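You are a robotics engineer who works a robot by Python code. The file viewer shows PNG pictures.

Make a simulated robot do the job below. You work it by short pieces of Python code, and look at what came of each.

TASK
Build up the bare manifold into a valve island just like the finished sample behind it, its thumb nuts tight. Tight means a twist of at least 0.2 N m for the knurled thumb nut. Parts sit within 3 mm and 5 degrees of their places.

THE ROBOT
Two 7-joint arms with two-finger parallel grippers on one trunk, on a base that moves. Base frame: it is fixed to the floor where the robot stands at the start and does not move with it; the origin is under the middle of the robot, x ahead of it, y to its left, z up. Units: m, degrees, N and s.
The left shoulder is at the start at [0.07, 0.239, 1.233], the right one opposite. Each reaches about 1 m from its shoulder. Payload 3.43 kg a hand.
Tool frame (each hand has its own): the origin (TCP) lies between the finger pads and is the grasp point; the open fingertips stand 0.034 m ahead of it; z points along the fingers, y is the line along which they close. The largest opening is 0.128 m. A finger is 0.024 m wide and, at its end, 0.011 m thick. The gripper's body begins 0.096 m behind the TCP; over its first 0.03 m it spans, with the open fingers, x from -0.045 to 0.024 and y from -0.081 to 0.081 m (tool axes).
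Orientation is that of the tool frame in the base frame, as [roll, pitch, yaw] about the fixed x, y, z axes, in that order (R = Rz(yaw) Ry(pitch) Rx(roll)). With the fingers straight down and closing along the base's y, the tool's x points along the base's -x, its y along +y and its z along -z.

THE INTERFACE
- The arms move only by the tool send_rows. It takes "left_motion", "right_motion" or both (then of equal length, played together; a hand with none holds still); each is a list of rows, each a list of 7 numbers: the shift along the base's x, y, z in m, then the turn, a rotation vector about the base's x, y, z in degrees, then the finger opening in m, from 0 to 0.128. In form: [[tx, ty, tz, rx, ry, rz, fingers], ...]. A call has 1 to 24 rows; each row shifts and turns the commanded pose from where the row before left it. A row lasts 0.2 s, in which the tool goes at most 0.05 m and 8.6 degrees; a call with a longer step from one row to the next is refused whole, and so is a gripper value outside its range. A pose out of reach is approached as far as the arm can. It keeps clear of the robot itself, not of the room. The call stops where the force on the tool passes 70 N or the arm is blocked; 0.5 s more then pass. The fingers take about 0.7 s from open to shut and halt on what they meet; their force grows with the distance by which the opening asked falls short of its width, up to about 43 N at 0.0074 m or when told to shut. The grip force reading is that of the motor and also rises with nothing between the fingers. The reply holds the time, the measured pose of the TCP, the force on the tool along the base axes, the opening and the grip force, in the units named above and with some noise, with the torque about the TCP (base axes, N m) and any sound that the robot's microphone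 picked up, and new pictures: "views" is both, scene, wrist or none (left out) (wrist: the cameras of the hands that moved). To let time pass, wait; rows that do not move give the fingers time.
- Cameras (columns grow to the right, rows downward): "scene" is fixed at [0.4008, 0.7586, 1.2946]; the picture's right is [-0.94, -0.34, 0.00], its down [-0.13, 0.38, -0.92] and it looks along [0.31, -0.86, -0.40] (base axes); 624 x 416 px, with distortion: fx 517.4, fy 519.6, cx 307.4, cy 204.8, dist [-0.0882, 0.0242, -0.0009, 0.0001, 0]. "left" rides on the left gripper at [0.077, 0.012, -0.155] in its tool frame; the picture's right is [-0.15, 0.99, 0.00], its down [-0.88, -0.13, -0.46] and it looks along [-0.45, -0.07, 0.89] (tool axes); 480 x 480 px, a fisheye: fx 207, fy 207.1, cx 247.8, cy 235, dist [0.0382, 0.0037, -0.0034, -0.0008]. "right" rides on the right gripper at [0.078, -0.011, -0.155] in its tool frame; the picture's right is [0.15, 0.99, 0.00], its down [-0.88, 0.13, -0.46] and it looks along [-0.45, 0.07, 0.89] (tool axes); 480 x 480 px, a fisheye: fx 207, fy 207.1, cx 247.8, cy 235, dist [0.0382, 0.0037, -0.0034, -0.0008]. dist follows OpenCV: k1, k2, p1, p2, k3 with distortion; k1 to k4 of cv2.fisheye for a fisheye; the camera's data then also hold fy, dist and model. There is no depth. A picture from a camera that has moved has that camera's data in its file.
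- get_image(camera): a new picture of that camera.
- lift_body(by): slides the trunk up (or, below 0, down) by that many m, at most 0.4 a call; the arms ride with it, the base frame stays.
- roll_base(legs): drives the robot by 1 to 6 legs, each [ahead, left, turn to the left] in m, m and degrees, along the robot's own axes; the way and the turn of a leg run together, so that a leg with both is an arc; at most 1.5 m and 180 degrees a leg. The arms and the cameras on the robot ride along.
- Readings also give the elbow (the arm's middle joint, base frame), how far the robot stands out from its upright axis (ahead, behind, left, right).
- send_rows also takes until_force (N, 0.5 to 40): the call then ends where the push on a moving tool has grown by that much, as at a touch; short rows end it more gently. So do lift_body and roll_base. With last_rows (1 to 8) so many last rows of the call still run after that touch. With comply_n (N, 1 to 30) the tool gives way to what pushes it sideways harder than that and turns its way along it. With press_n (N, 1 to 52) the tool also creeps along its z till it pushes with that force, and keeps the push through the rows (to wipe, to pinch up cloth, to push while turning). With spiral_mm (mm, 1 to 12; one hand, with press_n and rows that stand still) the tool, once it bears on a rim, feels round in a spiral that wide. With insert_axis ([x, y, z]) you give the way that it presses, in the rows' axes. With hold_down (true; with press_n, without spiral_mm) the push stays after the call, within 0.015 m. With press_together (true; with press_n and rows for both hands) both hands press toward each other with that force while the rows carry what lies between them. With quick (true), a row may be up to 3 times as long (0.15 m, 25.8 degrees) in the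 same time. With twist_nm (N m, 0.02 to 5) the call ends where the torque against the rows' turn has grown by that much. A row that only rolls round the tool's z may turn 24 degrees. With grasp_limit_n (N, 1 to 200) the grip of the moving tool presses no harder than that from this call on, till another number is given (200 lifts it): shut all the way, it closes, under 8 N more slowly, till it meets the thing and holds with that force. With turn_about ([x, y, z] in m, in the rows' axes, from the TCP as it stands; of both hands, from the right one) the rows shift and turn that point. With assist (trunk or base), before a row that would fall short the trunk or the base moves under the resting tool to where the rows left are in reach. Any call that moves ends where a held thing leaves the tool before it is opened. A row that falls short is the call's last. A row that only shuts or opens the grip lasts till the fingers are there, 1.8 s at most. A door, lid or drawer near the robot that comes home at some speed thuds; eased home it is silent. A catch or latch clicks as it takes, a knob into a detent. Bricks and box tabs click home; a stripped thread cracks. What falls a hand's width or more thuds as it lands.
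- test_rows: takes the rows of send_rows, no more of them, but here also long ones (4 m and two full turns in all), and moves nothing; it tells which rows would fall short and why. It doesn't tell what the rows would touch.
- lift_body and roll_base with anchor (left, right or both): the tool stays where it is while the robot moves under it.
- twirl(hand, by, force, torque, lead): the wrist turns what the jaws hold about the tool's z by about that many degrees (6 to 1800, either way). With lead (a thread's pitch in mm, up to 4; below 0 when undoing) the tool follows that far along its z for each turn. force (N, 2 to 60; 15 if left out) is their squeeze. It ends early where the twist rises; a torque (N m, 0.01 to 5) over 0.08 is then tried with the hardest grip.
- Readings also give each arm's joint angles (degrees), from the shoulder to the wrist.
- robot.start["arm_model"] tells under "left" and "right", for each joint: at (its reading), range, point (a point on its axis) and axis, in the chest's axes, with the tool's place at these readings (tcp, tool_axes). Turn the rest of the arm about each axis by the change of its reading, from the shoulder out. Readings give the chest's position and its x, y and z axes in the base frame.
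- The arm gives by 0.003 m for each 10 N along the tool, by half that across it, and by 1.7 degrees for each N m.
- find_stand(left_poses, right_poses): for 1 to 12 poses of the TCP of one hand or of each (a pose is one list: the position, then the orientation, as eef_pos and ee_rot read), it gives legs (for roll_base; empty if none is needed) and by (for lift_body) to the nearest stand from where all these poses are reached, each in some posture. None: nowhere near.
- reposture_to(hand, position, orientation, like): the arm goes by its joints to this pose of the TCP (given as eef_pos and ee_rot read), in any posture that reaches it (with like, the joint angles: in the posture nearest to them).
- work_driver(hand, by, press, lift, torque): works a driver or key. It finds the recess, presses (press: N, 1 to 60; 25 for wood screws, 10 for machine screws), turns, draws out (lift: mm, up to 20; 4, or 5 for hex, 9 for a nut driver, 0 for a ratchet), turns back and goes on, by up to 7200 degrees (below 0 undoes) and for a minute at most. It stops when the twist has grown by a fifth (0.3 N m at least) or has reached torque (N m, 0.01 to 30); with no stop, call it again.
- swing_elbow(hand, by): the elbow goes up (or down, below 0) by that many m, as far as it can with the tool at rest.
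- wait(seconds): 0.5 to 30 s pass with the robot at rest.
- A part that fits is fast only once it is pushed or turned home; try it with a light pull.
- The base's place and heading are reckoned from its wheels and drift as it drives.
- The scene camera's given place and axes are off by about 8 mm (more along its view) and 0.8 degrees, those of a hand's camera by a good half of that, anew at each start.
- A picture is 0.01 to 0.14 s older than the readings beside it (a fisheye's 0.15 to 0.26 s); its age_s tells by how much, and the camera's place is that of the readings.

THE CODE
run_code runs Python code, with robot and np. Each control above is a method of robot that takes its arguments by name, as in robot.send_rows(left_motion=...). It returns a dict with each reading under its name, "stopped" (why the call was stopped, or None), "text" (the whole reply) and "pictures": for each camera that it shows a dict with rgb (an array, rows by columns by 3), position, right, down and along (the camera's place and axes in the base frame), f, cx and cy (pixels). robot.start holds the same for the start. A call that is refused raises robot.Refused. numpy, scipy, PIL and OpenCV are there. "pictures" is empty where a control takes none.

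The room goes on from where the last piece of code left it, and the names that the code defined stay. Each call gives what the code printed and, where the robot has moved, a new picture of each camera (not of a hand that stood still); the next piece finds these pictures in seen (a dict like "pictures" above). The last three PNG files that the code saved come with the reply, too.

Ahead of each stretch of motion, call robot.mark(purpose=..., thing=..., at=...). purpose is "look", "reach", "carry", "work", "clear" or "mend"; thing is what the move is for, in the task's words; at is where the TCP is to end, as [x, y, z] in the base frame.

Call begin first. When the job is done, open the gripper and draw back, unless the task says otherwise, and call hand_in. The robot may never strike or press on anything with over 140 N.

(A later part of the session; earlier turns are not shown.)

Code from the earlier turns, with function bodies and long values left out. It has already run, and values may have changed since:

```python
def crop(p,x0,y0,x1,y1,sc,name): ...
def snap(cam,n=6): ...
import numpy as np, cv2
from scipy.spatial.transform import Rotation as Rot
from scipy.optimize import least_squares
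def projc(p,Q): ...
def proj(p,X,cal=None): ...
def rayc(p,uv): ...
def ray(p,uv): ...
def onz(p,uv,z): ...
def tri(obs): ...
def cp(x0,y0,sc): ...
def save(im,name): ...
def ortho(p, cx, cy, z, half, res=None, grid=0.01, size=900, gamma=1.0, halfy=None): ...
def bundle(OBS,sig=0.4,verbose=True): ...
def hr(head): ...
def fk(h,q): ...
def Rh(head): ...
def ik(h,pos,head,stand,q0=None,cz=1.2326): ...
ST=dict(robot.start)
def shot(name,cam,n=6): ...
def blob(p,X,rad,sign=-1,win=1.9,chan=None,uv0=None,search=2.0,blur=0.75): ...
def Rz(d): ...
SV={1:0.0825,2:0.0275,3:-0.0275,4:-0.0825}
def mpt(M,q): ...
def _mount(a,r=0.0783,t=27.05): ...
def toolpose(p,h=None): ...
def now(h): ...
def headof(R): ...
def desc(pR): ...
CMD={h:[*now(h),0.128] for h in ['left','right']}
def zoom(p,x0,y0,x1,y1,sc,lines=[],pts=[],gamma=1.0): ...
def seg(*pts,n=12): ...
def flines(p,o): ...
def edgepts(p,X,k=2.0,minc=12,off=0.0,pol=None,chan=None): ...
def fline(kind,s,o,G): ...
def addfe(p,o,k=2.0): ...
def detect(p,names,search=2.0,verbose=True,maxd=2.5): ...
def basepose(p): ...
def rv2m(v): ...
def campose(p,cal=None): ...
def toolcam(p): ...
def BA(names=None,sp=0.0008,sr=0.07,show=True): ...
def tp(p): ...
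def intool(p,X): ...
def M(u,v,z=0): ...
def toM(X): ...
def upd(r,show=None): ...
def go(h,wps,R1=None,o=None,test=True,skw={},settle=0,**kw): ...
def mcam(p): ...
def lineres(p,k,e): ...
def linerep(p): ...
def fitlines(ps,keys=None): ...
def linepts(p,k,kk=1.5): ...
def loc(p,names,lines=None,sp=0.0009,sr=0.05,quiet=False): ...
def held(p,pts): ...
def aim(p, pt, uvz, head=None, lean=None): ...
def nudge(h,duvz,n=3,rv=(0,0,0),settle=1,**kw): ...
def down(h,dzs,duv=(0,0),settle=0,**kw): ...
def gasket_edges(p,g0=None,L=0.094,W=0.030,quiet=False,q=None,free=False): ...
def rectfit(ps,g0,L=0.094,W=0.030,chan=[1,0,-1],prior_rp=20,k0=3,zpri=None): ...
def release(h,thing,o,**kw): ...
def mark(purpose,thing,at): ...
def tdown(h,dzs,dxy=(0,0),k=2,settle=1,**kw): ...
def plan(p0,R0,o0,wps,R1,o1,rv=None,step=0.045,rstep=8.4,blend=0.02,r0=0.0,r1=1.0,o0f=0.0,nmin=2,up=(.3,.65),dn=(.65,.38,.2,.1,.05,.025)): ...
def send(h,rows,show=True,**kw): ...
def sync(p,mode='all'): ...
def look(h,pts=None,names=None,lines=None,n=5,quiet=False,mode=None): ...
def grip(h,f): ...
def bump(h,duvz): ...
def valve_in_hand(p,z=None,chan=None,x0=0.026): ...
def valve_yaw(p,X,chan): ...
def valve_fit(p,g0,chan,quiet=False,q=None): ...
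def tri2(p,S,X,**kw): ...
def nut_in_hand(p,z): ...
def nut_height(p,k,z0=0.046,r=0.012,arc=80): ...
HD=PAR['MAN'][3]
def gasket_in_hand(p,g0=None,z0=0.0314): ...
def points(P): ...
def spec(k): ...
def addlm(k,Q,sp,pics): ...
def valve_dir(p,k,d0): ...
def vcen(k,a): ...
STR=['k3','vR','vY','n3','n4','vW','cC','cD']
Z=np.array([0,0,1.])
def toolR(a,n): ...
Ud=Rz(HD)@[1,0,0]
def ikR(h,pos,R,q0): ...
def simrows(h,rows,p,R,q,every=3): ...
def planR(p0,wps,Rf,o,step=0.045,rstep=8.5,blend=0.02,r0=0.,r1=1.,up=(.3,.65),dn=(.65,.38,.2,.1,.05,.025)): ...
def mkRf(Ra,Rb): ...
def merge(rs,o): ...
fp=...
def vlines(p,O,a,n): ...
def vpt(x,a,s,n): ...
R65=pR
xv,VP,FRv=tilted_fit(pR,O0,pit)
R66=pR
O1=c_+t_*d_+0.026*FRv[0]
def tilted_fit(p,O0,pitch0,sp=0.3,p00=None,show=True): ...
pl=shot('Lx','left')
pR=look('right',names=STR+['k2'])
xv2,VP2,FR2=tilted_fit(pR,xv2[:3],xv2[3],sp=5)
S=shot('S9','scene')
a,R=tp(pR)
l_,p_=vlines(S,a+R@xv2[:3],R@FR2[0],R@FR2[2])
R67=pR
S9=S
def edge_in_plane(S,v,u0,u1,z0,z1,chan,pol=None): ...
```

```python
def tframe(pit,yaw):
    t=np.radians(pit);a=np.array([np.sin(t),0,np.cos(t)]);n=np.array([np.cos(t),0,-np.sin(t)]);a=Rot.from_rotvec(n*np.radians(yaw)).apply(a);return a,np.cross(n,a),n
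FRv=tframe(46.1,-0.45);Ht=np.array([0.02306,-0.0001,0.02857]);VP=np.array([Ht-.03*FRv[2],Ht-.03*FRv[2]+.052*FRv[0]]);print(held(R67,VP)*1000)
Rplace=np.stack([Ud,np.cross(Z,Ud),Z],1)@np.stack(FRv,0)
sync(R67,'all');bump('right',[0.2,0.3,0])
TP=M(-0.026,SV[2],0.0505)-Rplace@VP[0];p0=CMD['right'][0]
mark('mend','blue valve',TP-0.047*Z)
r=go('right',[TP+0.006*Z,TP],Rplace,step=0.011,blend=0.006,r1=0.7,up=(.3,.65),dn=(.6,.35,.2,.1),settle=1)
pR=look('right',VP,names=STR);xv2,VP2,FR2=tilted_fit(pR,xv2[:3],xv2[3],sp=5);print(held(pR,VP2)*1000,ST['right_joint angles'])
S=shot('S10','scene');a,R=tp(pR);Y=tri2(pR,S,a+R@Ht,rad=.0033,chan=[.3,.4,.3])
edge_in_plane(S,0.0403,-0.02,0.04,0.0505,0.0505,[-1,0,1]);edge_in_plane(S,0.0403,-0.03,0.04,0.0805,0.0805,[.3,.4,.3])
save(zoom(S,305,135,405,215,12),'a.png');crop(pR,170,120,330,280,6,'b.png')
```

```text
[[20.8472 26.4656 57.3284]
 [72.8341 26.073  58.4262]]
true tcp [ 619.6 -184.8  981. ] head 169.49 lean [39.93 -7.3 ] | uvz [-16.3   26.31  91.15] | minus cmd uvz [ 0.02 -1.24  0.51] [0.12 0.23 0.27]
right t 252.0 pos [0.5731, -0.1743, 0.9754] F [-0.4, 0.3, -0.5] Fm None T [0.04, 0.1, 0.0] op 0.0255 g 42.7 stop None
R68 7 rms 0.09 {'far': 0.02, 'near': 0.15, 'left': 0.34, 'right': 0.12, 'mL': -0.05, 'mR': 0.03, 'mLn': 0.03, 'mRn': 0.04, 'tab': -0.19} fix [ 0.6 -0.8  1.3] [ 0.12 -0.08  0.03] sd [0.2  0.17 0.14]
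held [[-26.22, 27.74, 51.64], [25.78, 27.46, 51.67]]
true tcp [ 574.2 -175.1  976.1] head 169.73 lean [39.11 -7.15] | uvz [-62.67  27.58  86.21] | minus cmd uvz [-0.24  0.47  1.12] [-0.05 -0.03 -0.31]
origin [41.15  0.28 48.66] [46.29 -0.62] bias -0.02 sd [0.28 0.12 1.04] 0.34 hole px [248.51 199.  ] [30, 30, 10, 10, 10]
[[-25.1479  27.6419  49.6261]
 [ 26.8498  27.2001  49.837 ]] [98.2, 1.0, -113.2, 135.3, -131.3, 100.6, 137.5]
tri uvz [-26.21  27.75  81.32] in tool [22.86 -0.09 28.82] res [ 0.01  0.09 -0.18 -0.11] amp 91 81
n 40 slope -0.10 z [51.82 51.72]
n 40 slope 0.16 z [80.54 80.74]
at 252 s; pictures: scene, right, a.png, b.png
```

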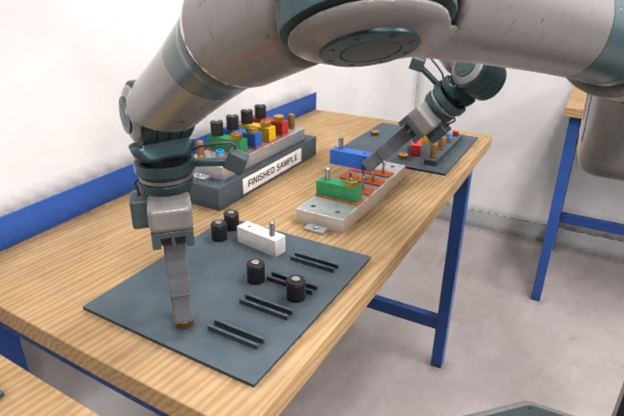

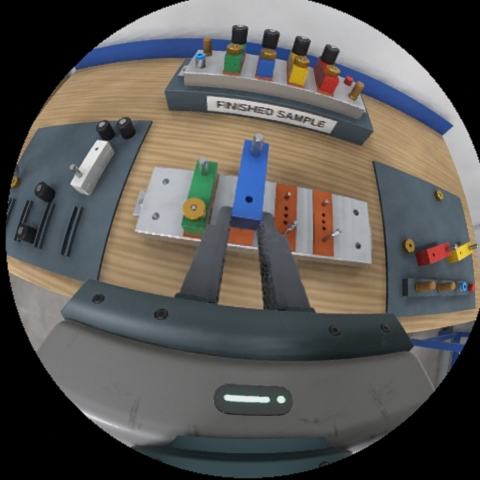

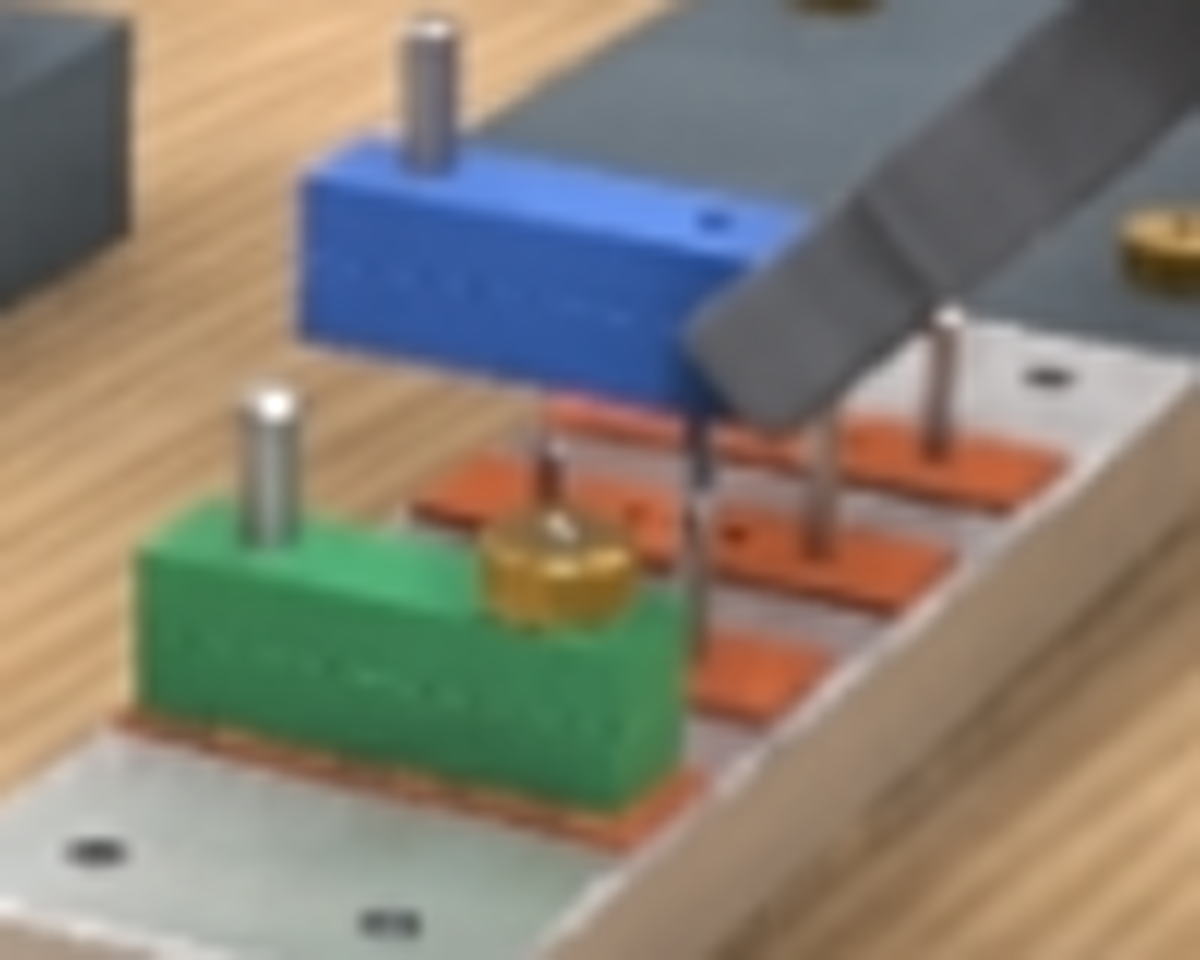

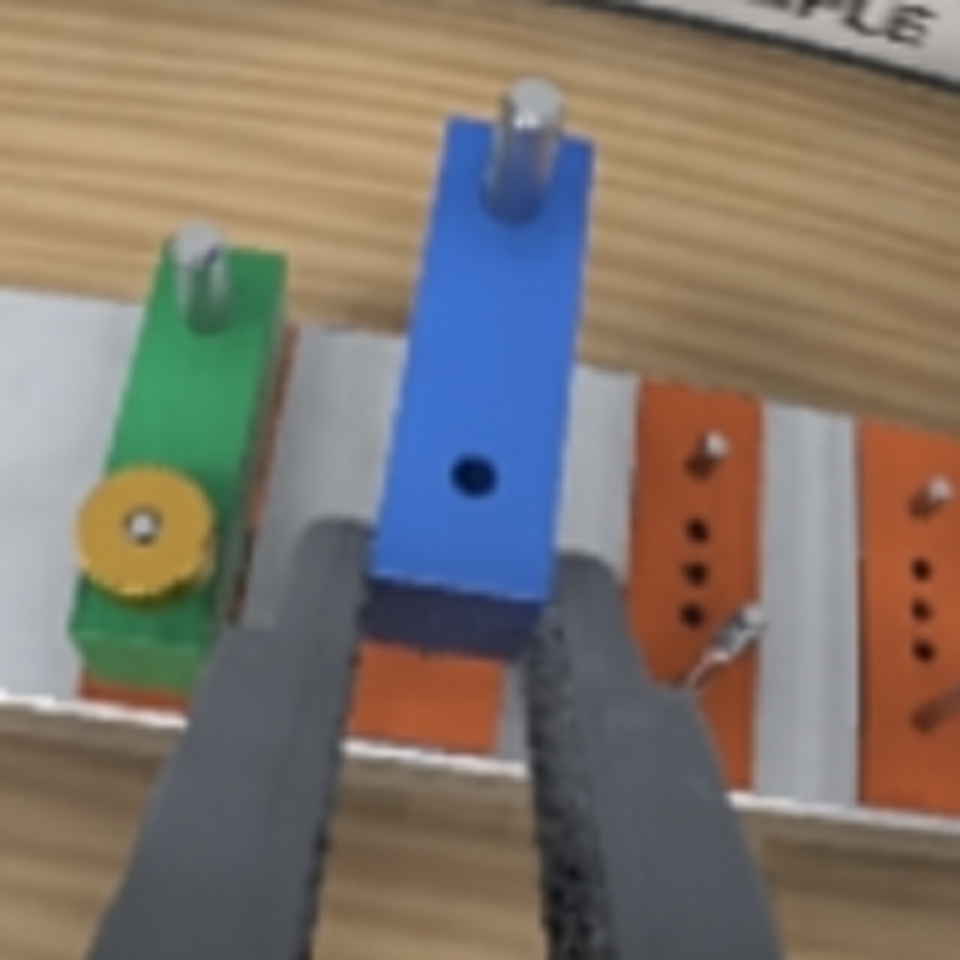

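```python
print(robot.test_rows(right_motion=[[0,0,-0.05,0,0,0,0.0]])['text'])
for j in range(3): addlm('k4%d'%j,np.array([(j-1)*.01,-0.0825,0.003]),dict(rad=.0025,chan=[1,0,0]),['R62','R66','R67','R68'])
STR=['k3','k4','vR','vY','n3','n4','vW','cC','cD']
down('right',[1,1.3,1.3,1,.6],until_force=4,settle=1)
pR=look('right',VP,names=STR)
```

```text
every row is in reach
k40 [ -9.95 -82.06   3.  ] [0.25 0.17 0.  ] 4
k41 [  0.03 -81.85   3.  ] [0.26 0.23 0.  ] 4
k42 [ 10.02 -81.9    3.  ] [0.2  0.16 0.  ] 4
right t 253.4 pos [0.5738, -0.1751, 0.9696] F [0.3, 0.1, -1.4] Fm None T [0.01, 0.04, -0.04] op 0.0255 g 43.1 stop None
R69 10 rms 0.12 {'far': 0.09, 'near': 0.28, 'left': 0.31, 'right': 0.37, 'mL': -0.02, 'mR': 0.12, 'mLn': -0.01, 'mRn': -0.16, 'tab': -0.26} fix [ 0.  -0.6  0.3] [ 0.18 -0.1   0.05] sd [0.18 0.15 0.14]
held [[-26.29, 27.64, 45.64], [25.71, 27.32, 45.69]]
true tcp [ 574.2 -175.1  970.1] head 169.79 lean [39.1  -7.25] | uvz [-62.75  27.56  80.21] | minus cmd uvz [-0.32  0.44  0.31] [-0.15 -0.02 -0.35]
at 253 s; pictures: scene, right
```

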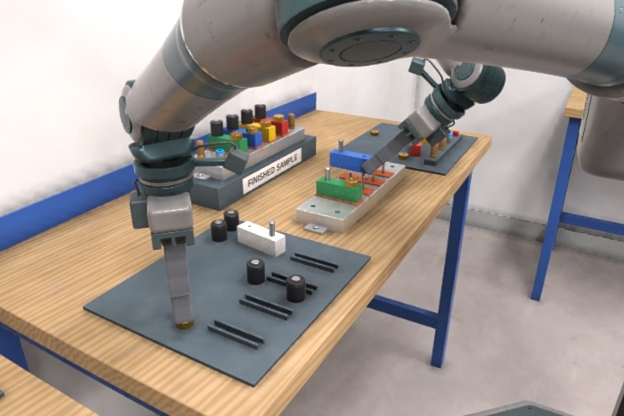

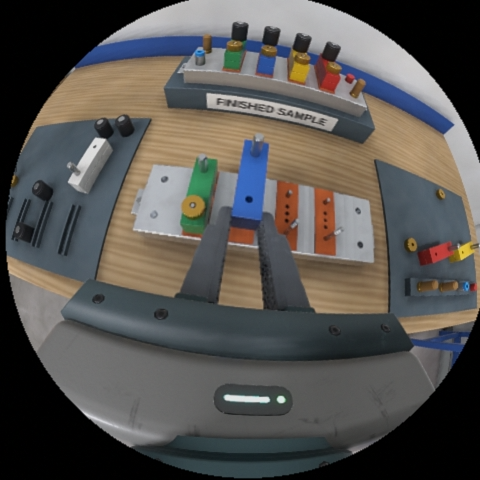

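```python
down('right',[.5,.6,.8,1,1,1.2,1.5,2,2.5,3,3,3,3,3,2,1.5,1],duv=(0.0001,0),until_force=6)
pR=look('right',VP,names=STR)
S=shot('S11','scene');save(zoom(S,305,135,405,215,12),'a.png')
```

```text
right t 257.2 pos [0.5746, -0.1747, 0.9388] F [-1.5, -0.6, -1.3] Fm None T [-0.03, 0.1, 0.0] op 0.0255 g 42.8 stop None
R70 9 rms 0.20 {'far': 0.01, 'near': 0.38, 'left': 0.45, 'right': 0.27, 'mL': 0.02, 'mR': 0.14, 'mLn': 0.03, 'mRn': -0.16, 'tab': -0.15} fix [-0.2 -1.2  1.2] [ 0.22 -0.1   0.11] sd [0.18 0.16 0.12]
held [[-25.72, 27.83, 15.61], [26.28, 27.44, 15.66]]
true tcp [ 574.8 -174.9  940. ] head 169.75 lean [39.09 -7.33] | uvz [-62.18  27.83  50.17] | minus cmd uvz [0.14 0.71 0.87] [-0.2  -0.02 -0.43]
at 257 s; pictures: scene, right, a.png
```

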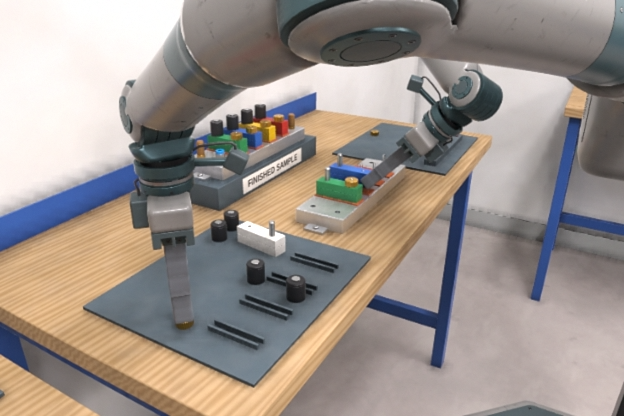

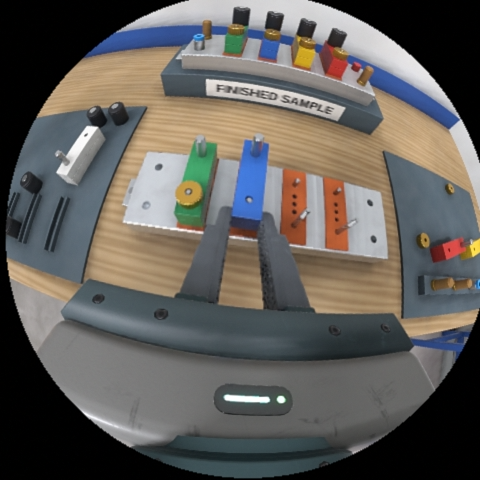

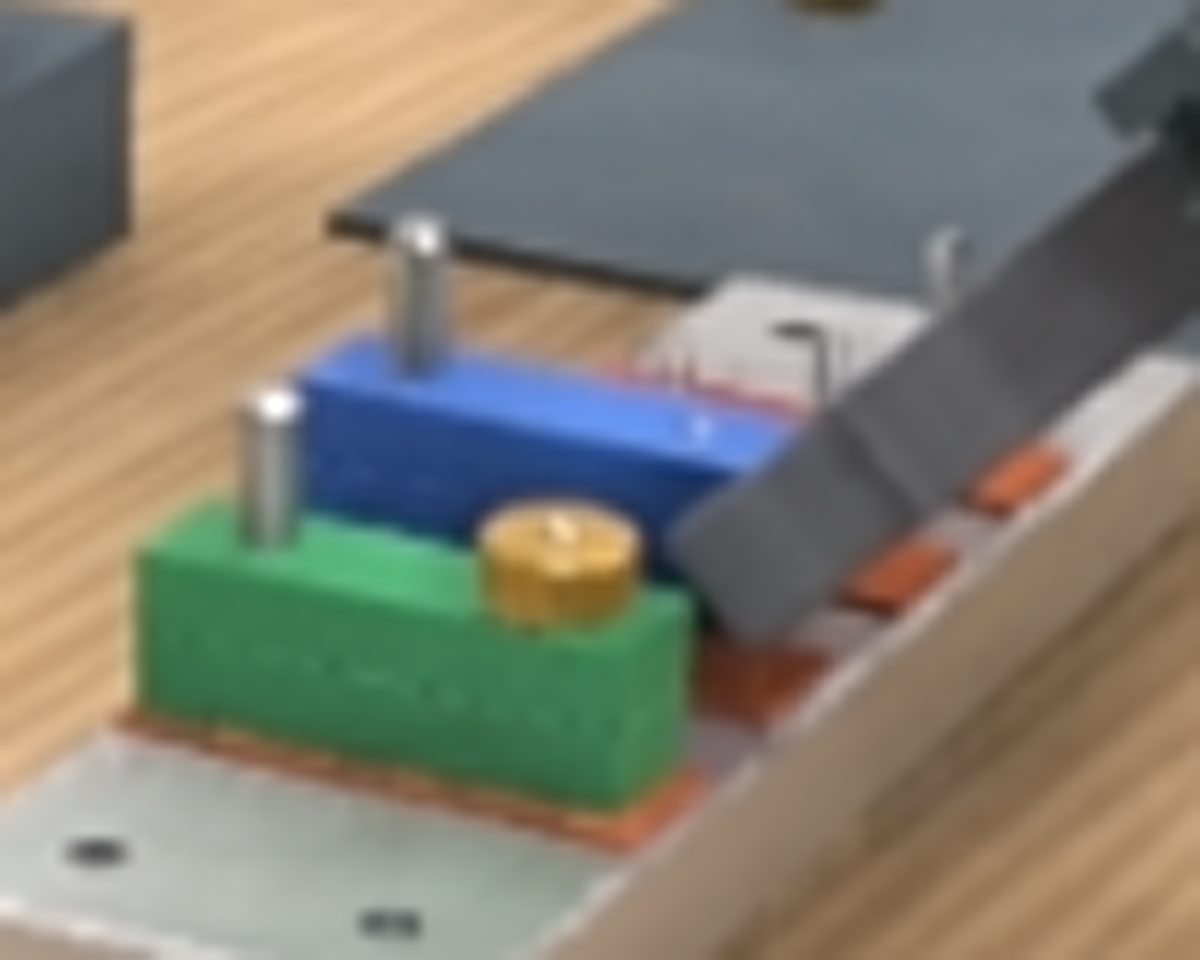

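```python
down('right',[.7,.8,.8,.8,1,1.2,1.5,1.5,1.3,1,.8,.7,.6,.5],duv=(-0.0001,0),until_force=6,settle=2)
pR=look('right',VP,names=STR)
S=shot('S12','scene');save(zoom(S,305,135,405,215,12),'a.png');crop(pR,170,120,330,280,6,'b.png')
edge_in_plane(S,0.0403,-0.02,0.035,0.033,0.033,[.3,.4,.3])
```

```text
right t 260.6 pos [0.575, -0.1746, 0.9269] F [-0.4, -1.3, 1.2] Fm None T [0.02, 0.03, -0.07] op 0.0255 g 42.8 stop stopped in row 15 (right hand): the force on the tool changed by as much as was asked; the commanded pose now lies on the row's line, as far along as the tool got
R71 8 rms 0.14 {'far': 0.13, 'near': 0.45, 'left': 0.25, 'right': 0.25, 'mL': -0.02, 'mR': 0.13, 'mLn': -0.04, 'mRn': -0.07, 'tab': -0.15} fix [ 0.1 -0.3 -0.4] [ 0.22 -0.09  0.01] sd [0.17 0.16 0.12]
held [[-25.76, 27.79, 3.38], [26.24, 27.38, 3.57]]
true tcp [ 574.6 -175.   927.7] head 169.64 lean [39.21 -7.3 ] | uvz [-62.31  27.74  37.84] | minus cmd uvz [0.11 0.62 1.75] [-0.13 -0.19 -0.44]
n 28 slope 3.06 z [30.52 33.47]
at 261 s; pictures: scene, right, a.png, b.png
```

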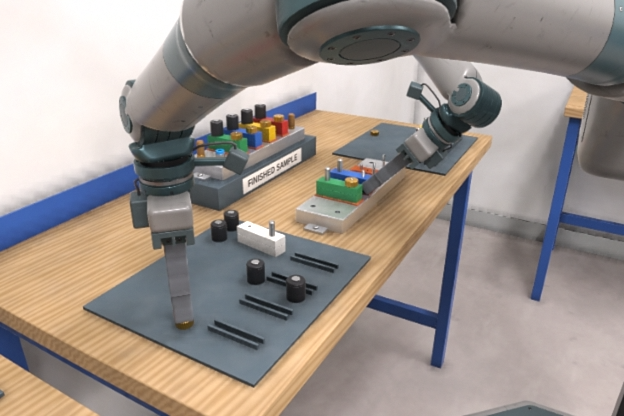

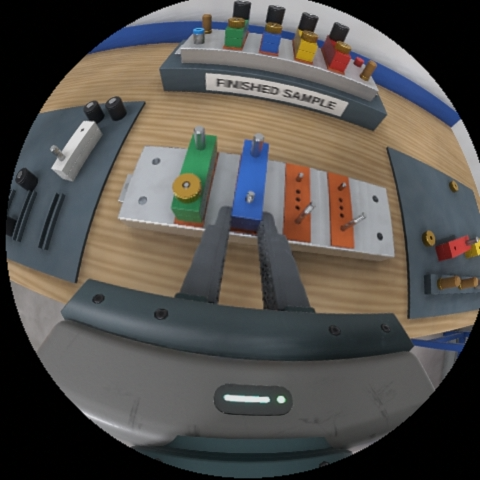

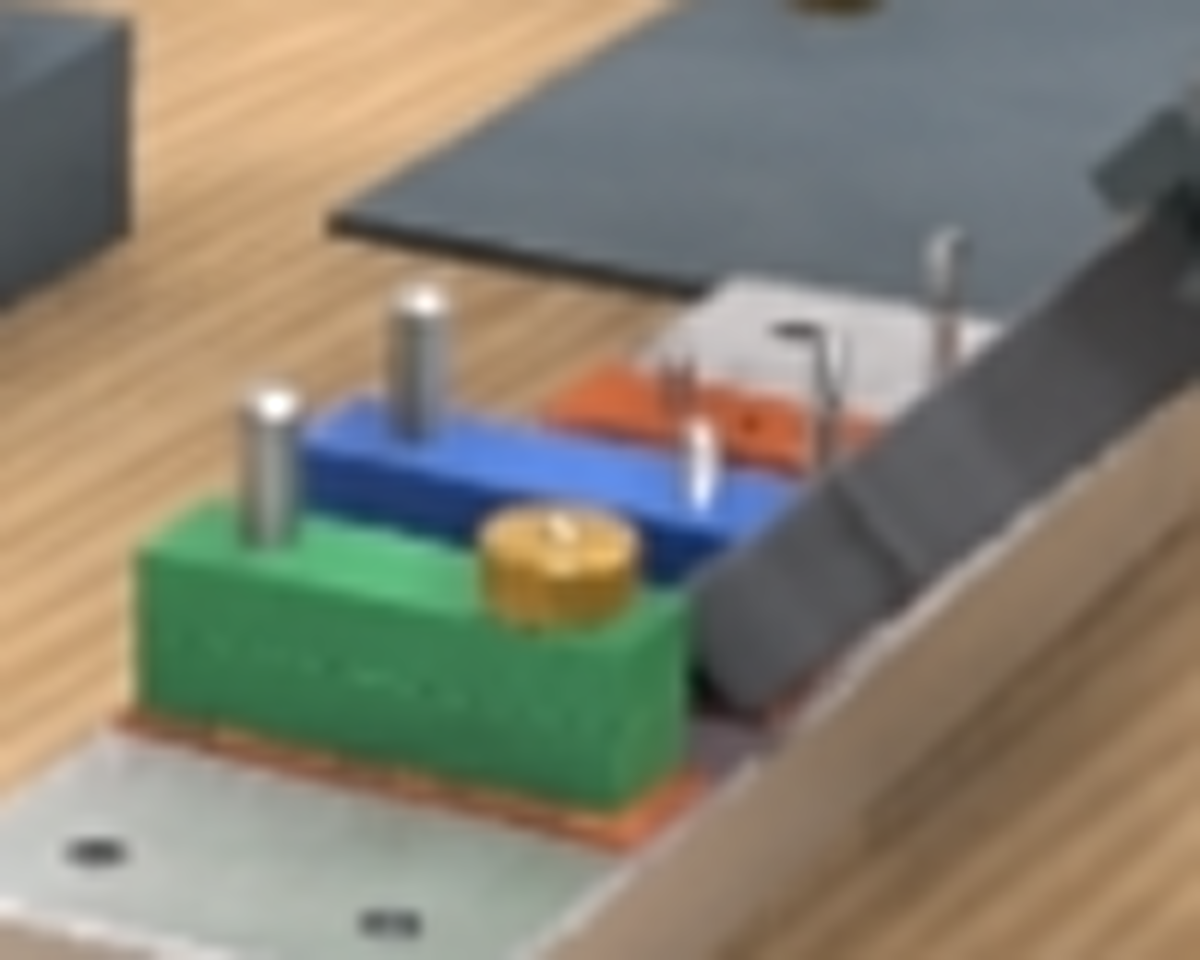

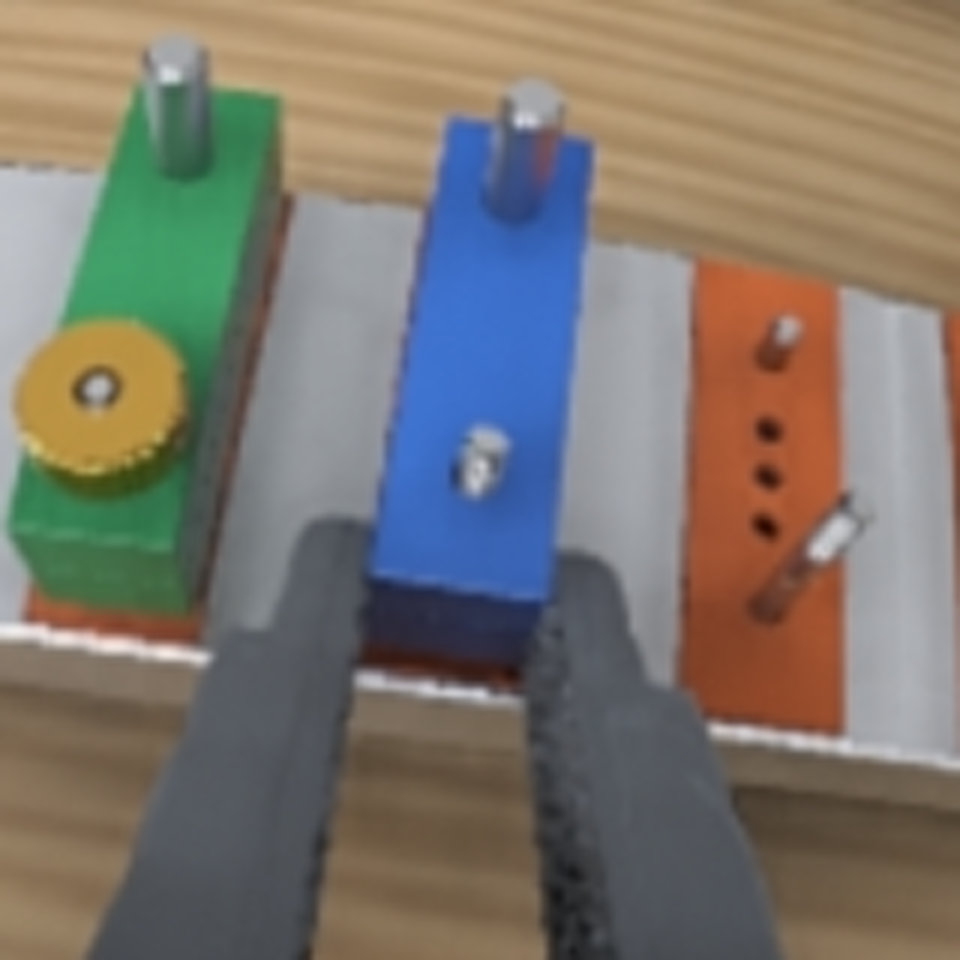

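```python
sync(pR,'all')
release('right','blue valve',0.040)
vc=vcen('vY',-83.4);TG=vc+[0,0,0.009];p0=CMD['right'][0]
mark('reach','yellow valve',TG)
rows=go('right',[p0+0.082*Z,[TG[0],TG[1],0.995],TG+[0,0,0.035]],-83.4,0.040,blend=0.025,r0=0.11,r1=0.88,rstep=8.5,dn=(.55,.25,.1),test='only');print(np.sum(rows,0))
p_,R_=CMD['right'][0].copy(),CMD['right'][1].copy()
for w in np.array(rows):
    p_=p_+w[:3];R_=Rot.from_rotvec(w[3:6],degrees=True).as_matrix()@R_;C=toM(p_+fp@R_.T);print(np.round(C[np.argmin(C[:,2])]*1000),end=' ')
```

```text
true tcp [ 574.6 -175.   927.7] head 169.64 lean [39.21 -7.3 ] | uvz [-62.31  27.74  37.84] | minus cmd uvz [0.11 0.62 1.75] [-0.13 -0.19 -0.44]
right t 261.4 pos [0.576, -0.1747, 0.9273] F [0.6, 0.4, 0.4] Fm [-0.23, -0.49, 0.09] T [0.0, -0.01, -0.03] op 0.0395 g 0.1 stop None
test: 20 every row is in reach
[ -0.0268  -0.4855   0.0122 -34.6862  37.2467 100.9983   0.8   ]
[-47.  61.  18.] [-47.  61.  46.] [-49.  56.  81.] [-51.  25.  83.] [-52. -11.  80.] [-52. -48.  78.] [-53. -85.  75.] [ -53. -123.   73.] [ -53. -162.   72.] [ -52. -201.   71.] [ -51. -241.   70.] [ -49. -281.   70.] [ -46. -321.   69.] [ -43. -362.   70.] [ -38. -402.   70.] [ -33. -442.   71.] [ -18. -472.   55.] [ -18. -472.   31.] [ -18. -472.   20.] [ -18. -472.   16.]
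at 261 s; pictures: scene, right
```

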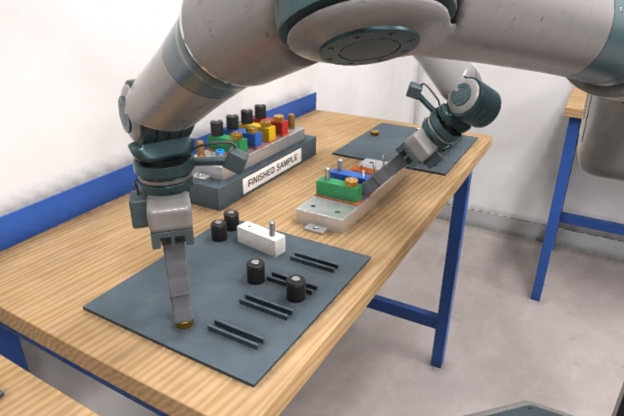

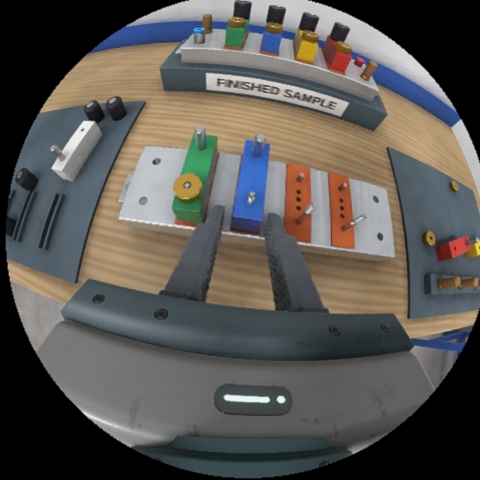

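```python
send('right',rows)
pR=look('right',names=['vR','vY','n3','n4'],lines=['mR','mRn','tab']);print(intool(pR,vc)*1000,ST['right_joint angles'],ST['right_elbow'])
crop(pR,160,140,340,320,6,'b.png')
```

```text
right t 265.9 pos [0.5516, -0.6609, 0.9362] F [0.5, -0.1, -0.3] Fm None T [-0.03, 0.02, 0.01] op 0.0395 g 0.1 stop None
R72 4 rms 0.14 {'mRn': -0.01} fix [0.5 0.  1.5] [ 0.    0.01 -0.01] sd [0.18 0.19 0.15]
true tcp [ 550.3 -661.5  938. ] head -83.57 lean [-0.15  0.18] | uvz [   2.03 -455.07   48.14] | minus cmd uvz [ 2.62 -0.54 -1.94] [ 0.18  0.15 -0.17]
[ 1.1259 -2.2517 42.0703] [106.4, 67.6, -120.7, 106.7, -88.1, 73.3, -70.1] [0.2426, -0.7757, 1.2692]
at 266 s; pictures: scene, right, b.png
```

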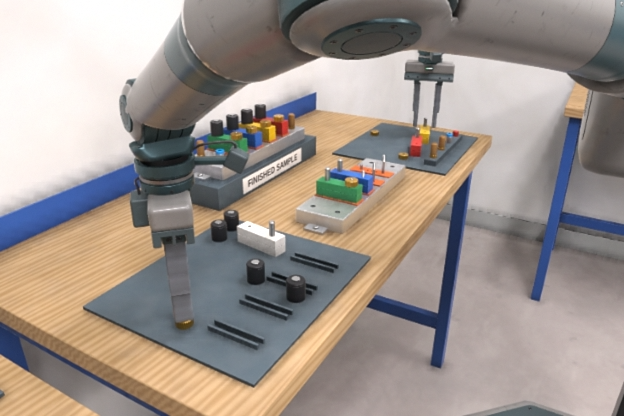

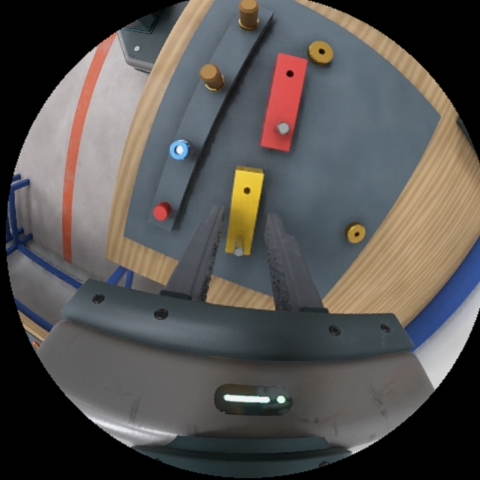

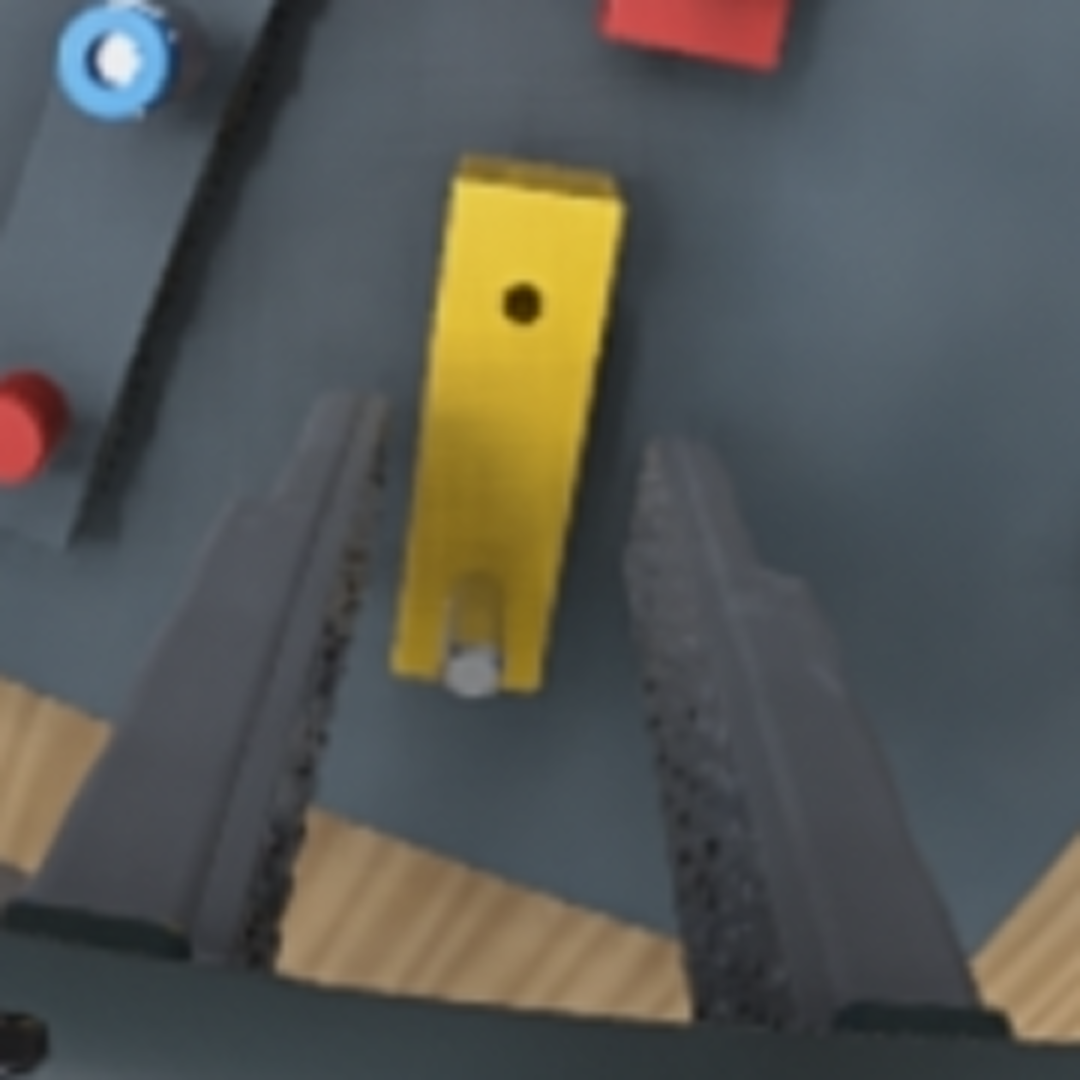

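```python
tdown('right',[5,9,9,6,2.7,1],(-0.0005,-0.0014),settle=0)
grip('right',17)
pR=look('right',names=['vR','n3','n4'],lines=['mRn']);R73=pR
VH=valve_in_hand(pR,chan=[.5,.5,0]);RG=tp(pR)[1];print('up in tool',np.degrees(RG[2,:2]));valve_fit(pR,[VH[0]-.026,0,VH[2],0,0,0],[.5,.5,-1])
assert 0.024<ST['right_opening']<0.027
mark('carry','yellow valve',M(0,SV[3],0.033+VH[2]))
down('right',[-1.5,-3,-4,-4,-3],until_force=8)
pR=look('right',names=['vR','n3','n4'],lines=['mRn']);valve_in_hand(pR,VH[2],chan=[.5,.5,0]);valve_fit(pR,[VH[0]-.026,0,VH[2],0,0,0],[.5,.5,-1])
```

```text
right t 267.4 pos [0.549, -0.6621, 0.9059] F [0.3, 0.1, 0.6] Fm None T [0.0, 0.0, 0.05] op 0.0395 g 0.1 stop None
right t 268.8 pos [0.5467, -0.6599, 0.9056] F [0.8, 0.3, 0.8] Fm [0.09, -0.06, 0.02] T [0.0, -0.01, 0.01] op 0.0258 g 17.0 stop None
R73 3 rms 0.21 {'mRn': -0.15} fix [ 0.6 -0.1 -0.7] [-0.01 -0.   -0.07] sd [0.16 0.19 0.15]
true tcp [ 547.2 -660.   906. ] head -83.44 lean [-0.18 -0.21] | uvz [  -1.29 -454.16   16.14] | minus cmd uvz [ 0.48  1.27 -1.24] [-0.21  0.18 -0.04]
valve hole in hand [25.71 -0.21  9.98] rad 3.18 amp 147 err 9.7
up in tool [-0.188  -0.1994]
valve [-0.31 -0.18 10.13] rpy [ 0.01  0.21 -0.07] sd [0.16 0.07 0.4  0.2  0.25 0.12] hole px [249.09 202.63] tube px [238.74 274.47] tube res [-0.36  0.94] bottom [[25.79, -0.22, 40.03], [-26.21, -0.16, 40.22]]
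right t 270.3 pos [0.5482, -0.661, 0.9211] F [-0.7, -0.5, -1.7] Fm None T [0.0, 0.03, 0.0] op 0.0258 g 17.3 stop None
R74 3 rms 0.17 {'mRn': -0.28} fix [ 1.7  0.7 -0.3] [-0.01 -0.04 -0.07] sd [0.19 0.21 0.19]
true tcp [ 547.5 -661.5  920.2] head -83.53 lean [-0.18 -0.02] | uvz [  -0.68 -455.6    30.35] | minus cmd uvz [ 1.09 -0.17 -2.53] [-0.02  0.18 -0.13]
valve hole in hand [25.75 -0.2   9.98] rad 3.16 amp 152 err 10.1
valve [-0.27 -0.15 10.12] rpy [ 0.01  0.24 -0.1 ] sd [0.16 0.07 0.4  0.2  0.25 0.13] hole px [249.12 202.59] tube px [238.76 274.59] tube res [-0.4   1.09] bottom [[25.85, -0.2, 40.02], [-26.15, -0.11, 40.23]]
at 270 s; pictures: scene, right
```

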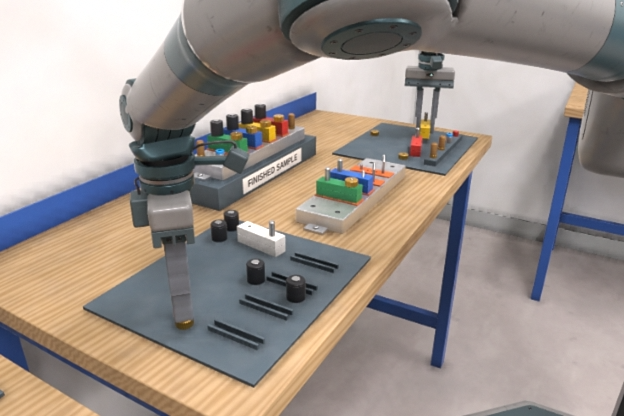

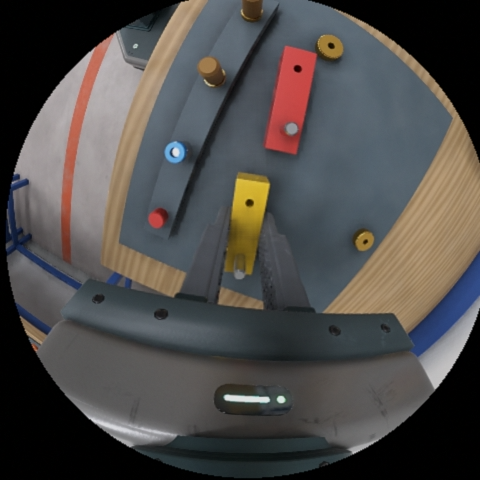

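```python
VP=np.array([[0.0258,-0.0002,0.040],[-0.0262,-0.00015,0.0402]])
bump('right',[0.8,0.3,-0.5])
T,R1_=aim(pR,VP[0],[-0.026,SV[3],0.051],head=HD);p0=CMD['right'][0]
r=go('right',[[p0[0],p0[1],0.985],[T[0],T[1],0.997],T],R1_,step=0.028,blend=0.018,r0=0.1,r1=0.8,up=(.2,.45,.75),dn=(.75,.5,.3,.17,.09,.04),settle=0)
assert not r['stopped']
STR=['k4','vR','n3','n4','vW','cC','cD']
pR=look('right',VP,names=STR);valve_in_hand(pR,VH[2],chan=[.5,.5,0]);valve_fit(pR,[VH[0]-.026,0,VH[2],0,0,0],[.5,.5,-1])
crop(pR,160,140,340,320,6,'b.png')
```

```text
right t 275.6 pos [0.6279, -0.2409, 0.9816] F [0.1, -0.1, -0.7] Fm None T [0.0, 0.01, 0.0] op 0.0258 g 18.0 stop None
R75 7 rms 0.09 {'far': 0.0, 'near': 0.06, 'left': -0.21, 'right': -0.27, 'mL': -0.04, 'mR': 0.04, 'mLn': 0.02, 'mRn': 0.03, 'tab': 0.1} fix [ 0.5  1.2 -0.5] [-0.12  0.07 -0.05] sd [0.19 0.15 0.11]
held [[-24.34, -27.34, 52.88], [27.66, -27.51, 52.49]]
true tcp [ 627.5 -240.6  982.7] head -10.69 lean [-0.22 -0.1 ] | uvz [  1.6  -27.15  92.78] | minus cmd uvz [1.8  0.15 1.78] [-0.1   0.22 -0.24]
valve hole in hand [25.78 -0.11  9.98] rad 3.19 amp 129 err 7.4
valve [-0.11 -0.28  9.61] rpy [ 0.03 -0.1   0.25] sd [0.17 0.08 0.47 0.2  0.27 0.15] hole px [249.23 202.57] tube px [238.86 275.26] tube res [0.03 1.58] bottom [[25.83, -0.18, 39.65], [-26.16, -0.41, 39.56]]
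at 276 s; pictures: scene, right, b.png
```

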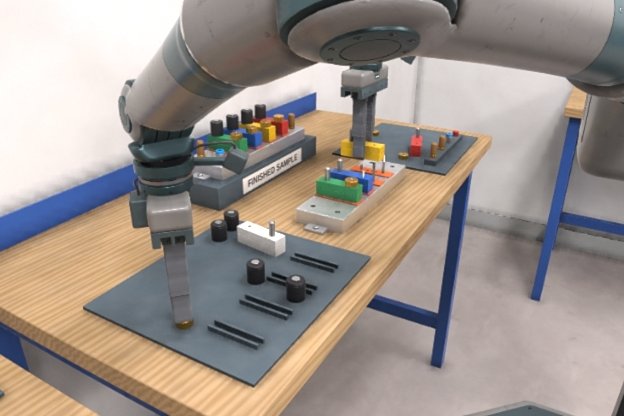

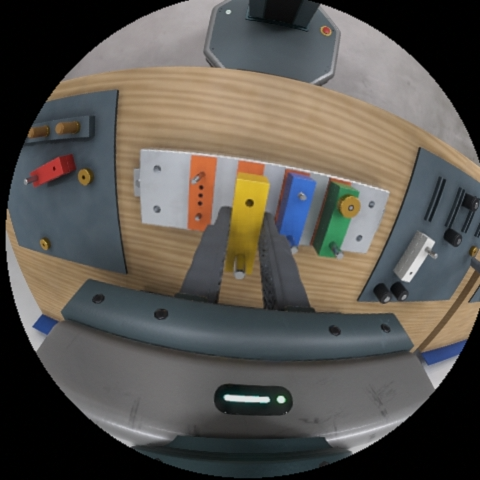

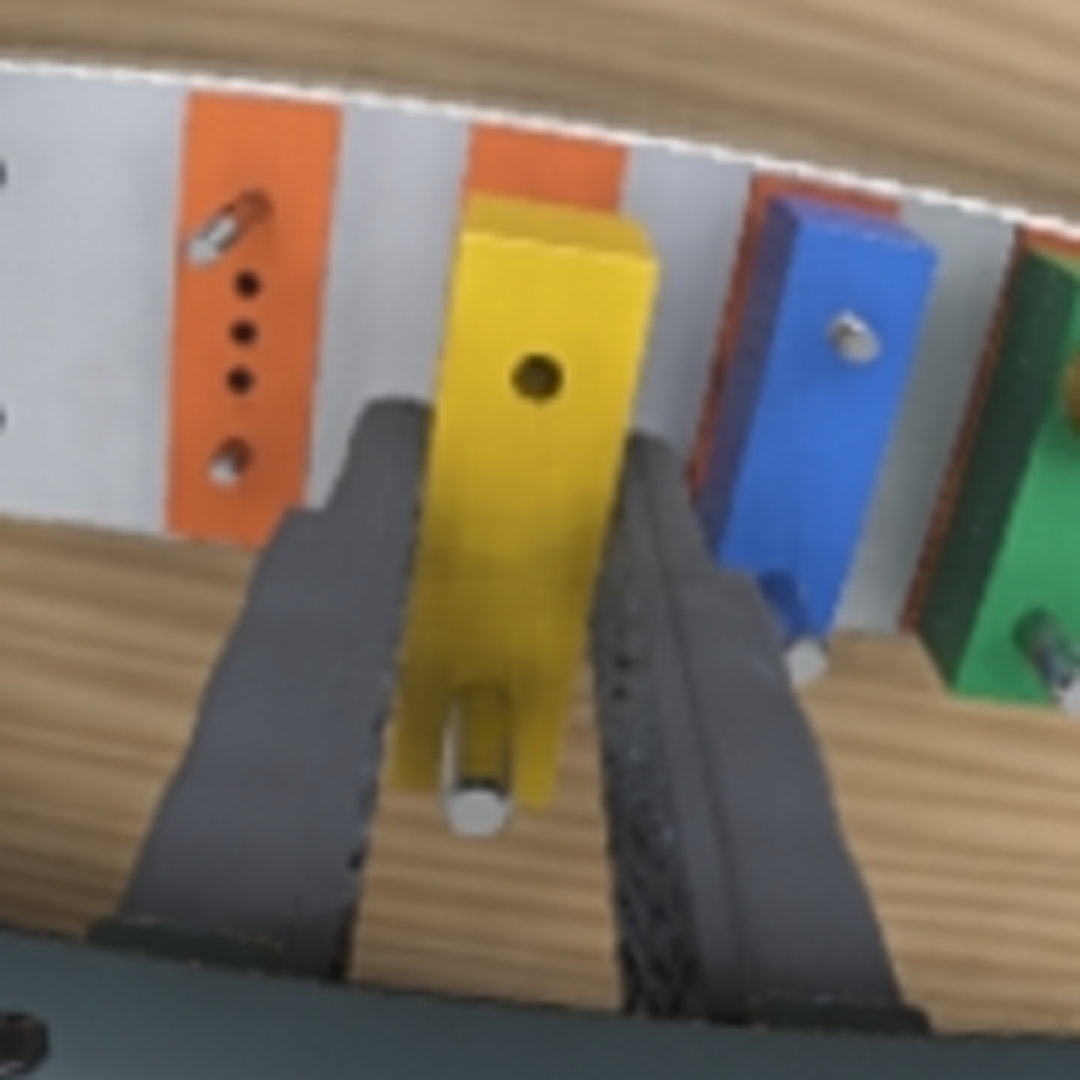

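```python
import inspect
mark('carry','yellow valve',M(0,SV[3],0.0432))
down('right',[2,2,1.5,0.7],duv=(-0.0011,0),until_force=4,settle=1)
pR=look('right',VP,names=STR)
```

```text
right t 276.8 pos [0.6257, -0.2401, 0.9755] F [0.4, 0.6, -2.1] Fm None T [0.02, -0.03, 0.03] op 0.0258 g 17.9 stop None
R76 7 rms 0.09 {'far': -0.12, 'near': 0.19, 'left': -0.14, 'right': -0.12, 'mL': -0.02, 'mR': 0.07, 'mLn': -0.02, 'mRn': -0.0, 'tab': 0.03} fix [0.1 0.6 1.8] [-0.08  0.02 -0.11] sd [0.18 0.16 0.11]
held [[-26.04, -27.31, 47.17], [25.96, -27.47, 46.72]]
true tcp [ 625.9 -240.2  976.9] head -10.69 lean [-0.29 -0.09] | uvz [ -0.05 -27.12  87.04] | minus cmd uvz [1.25 0.18 2.24] [-0.09  0.29 -0.23]
at 277 s; pictures: scene, right
```

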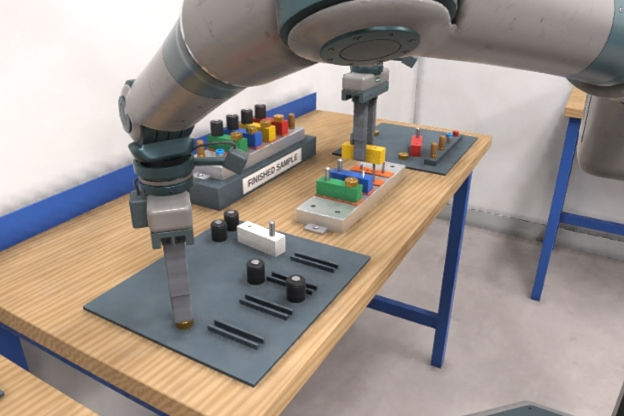

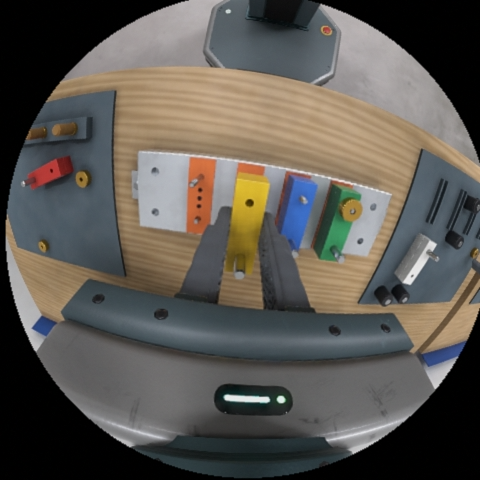

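```python
r=down('right',[1.5,1.5,1.5,2,3,4,4,4,4,3,2,1.5],duv=(0,-0.0001),until_force=6,settle=1)
pR=look('right',VP,names=STR)
```

```text
right t 279.8 pos [0.6264, -0.2402, 0.944] F [1.1, -0.7, -0.3] Fm None T [-0.05, -0.05, 0.02] op 0.0258 g 17.6 stop None
R77 6 rms 0.12 {'far': 0.02, 'near': 0.26, 'left': 0.04, 'right': -0.09, 'mL': -0.05, 'mR': 0.14, 'mLn': -0.08, 'mRn': -0.03, 'tab': 0.13} fix [0.7 0.6 0.4] [-0.01  0.02 -0.05] sd [0.17 0.14 0.09]
held [[-26.37, -27.27, 14.18], [25.63, -27.4, 13.84]]
true tcp [ 625.5 -240.1  944. ] head -10.66 lean [-0.19 -0.18] | uvz [ -0.45 -27.01  54.11] | minus cmd uvz [0.85 0.39 1.31] [-0.18  0.19 -0.2 ]
at 280 s; pictures: scene, right
```

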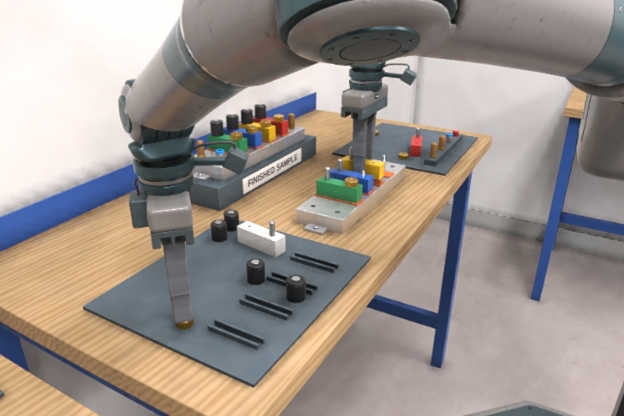

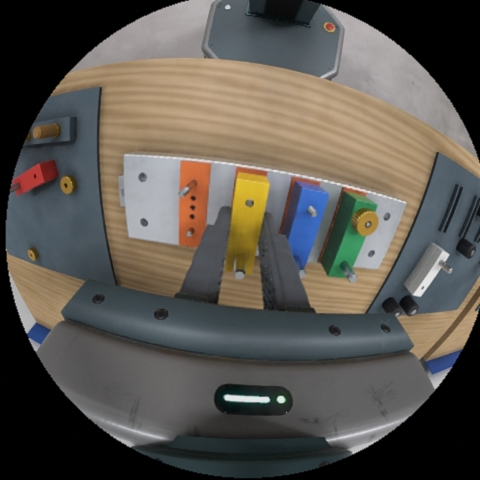

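```python
r=down('right',[1.5,1.5,1.5,2,2,1.5,1,0.7],duv=(0.0001,0),until_force=7,settle=2)
pR=look('right',VP,names=STR)
```

```text
right t 282.0 pos [0.6253, -0.2405, 0.9331] F [2.1, -0.5, 2.3] Fm [1.51, -0.11, 1.54] T [-0.06, -0.14, -0.01] op 0.0258 g 17.4 stop None
R78 4 rms 0.08 {'far': 0.13, 'near': 0.24, 'left': -0.2, 'right': -0.16, 'mL': -0.07, 'mR': 0.1, 'mLn': -0.12, 'mRn': -0.12, 'tab': 0.1} fix [0.  0.2 0.4] [-0.1   0.05 -0.04] sd [0.17 0.14 0.1 ]
held [[-26.47, -27.16, 2.99], [25.53, -27.29, 2.91]]
true tcp [ 625.2 -239.9  932.9] head -10.65 lean [ 0.1  -0.22] | uvz [ -0.77 -26.91  43.05] | minus cmd uvz [0.43 0.49 1.95] [-0.22 -0.1  -0.2 ]
at 282 s; pictures: scene, right
```

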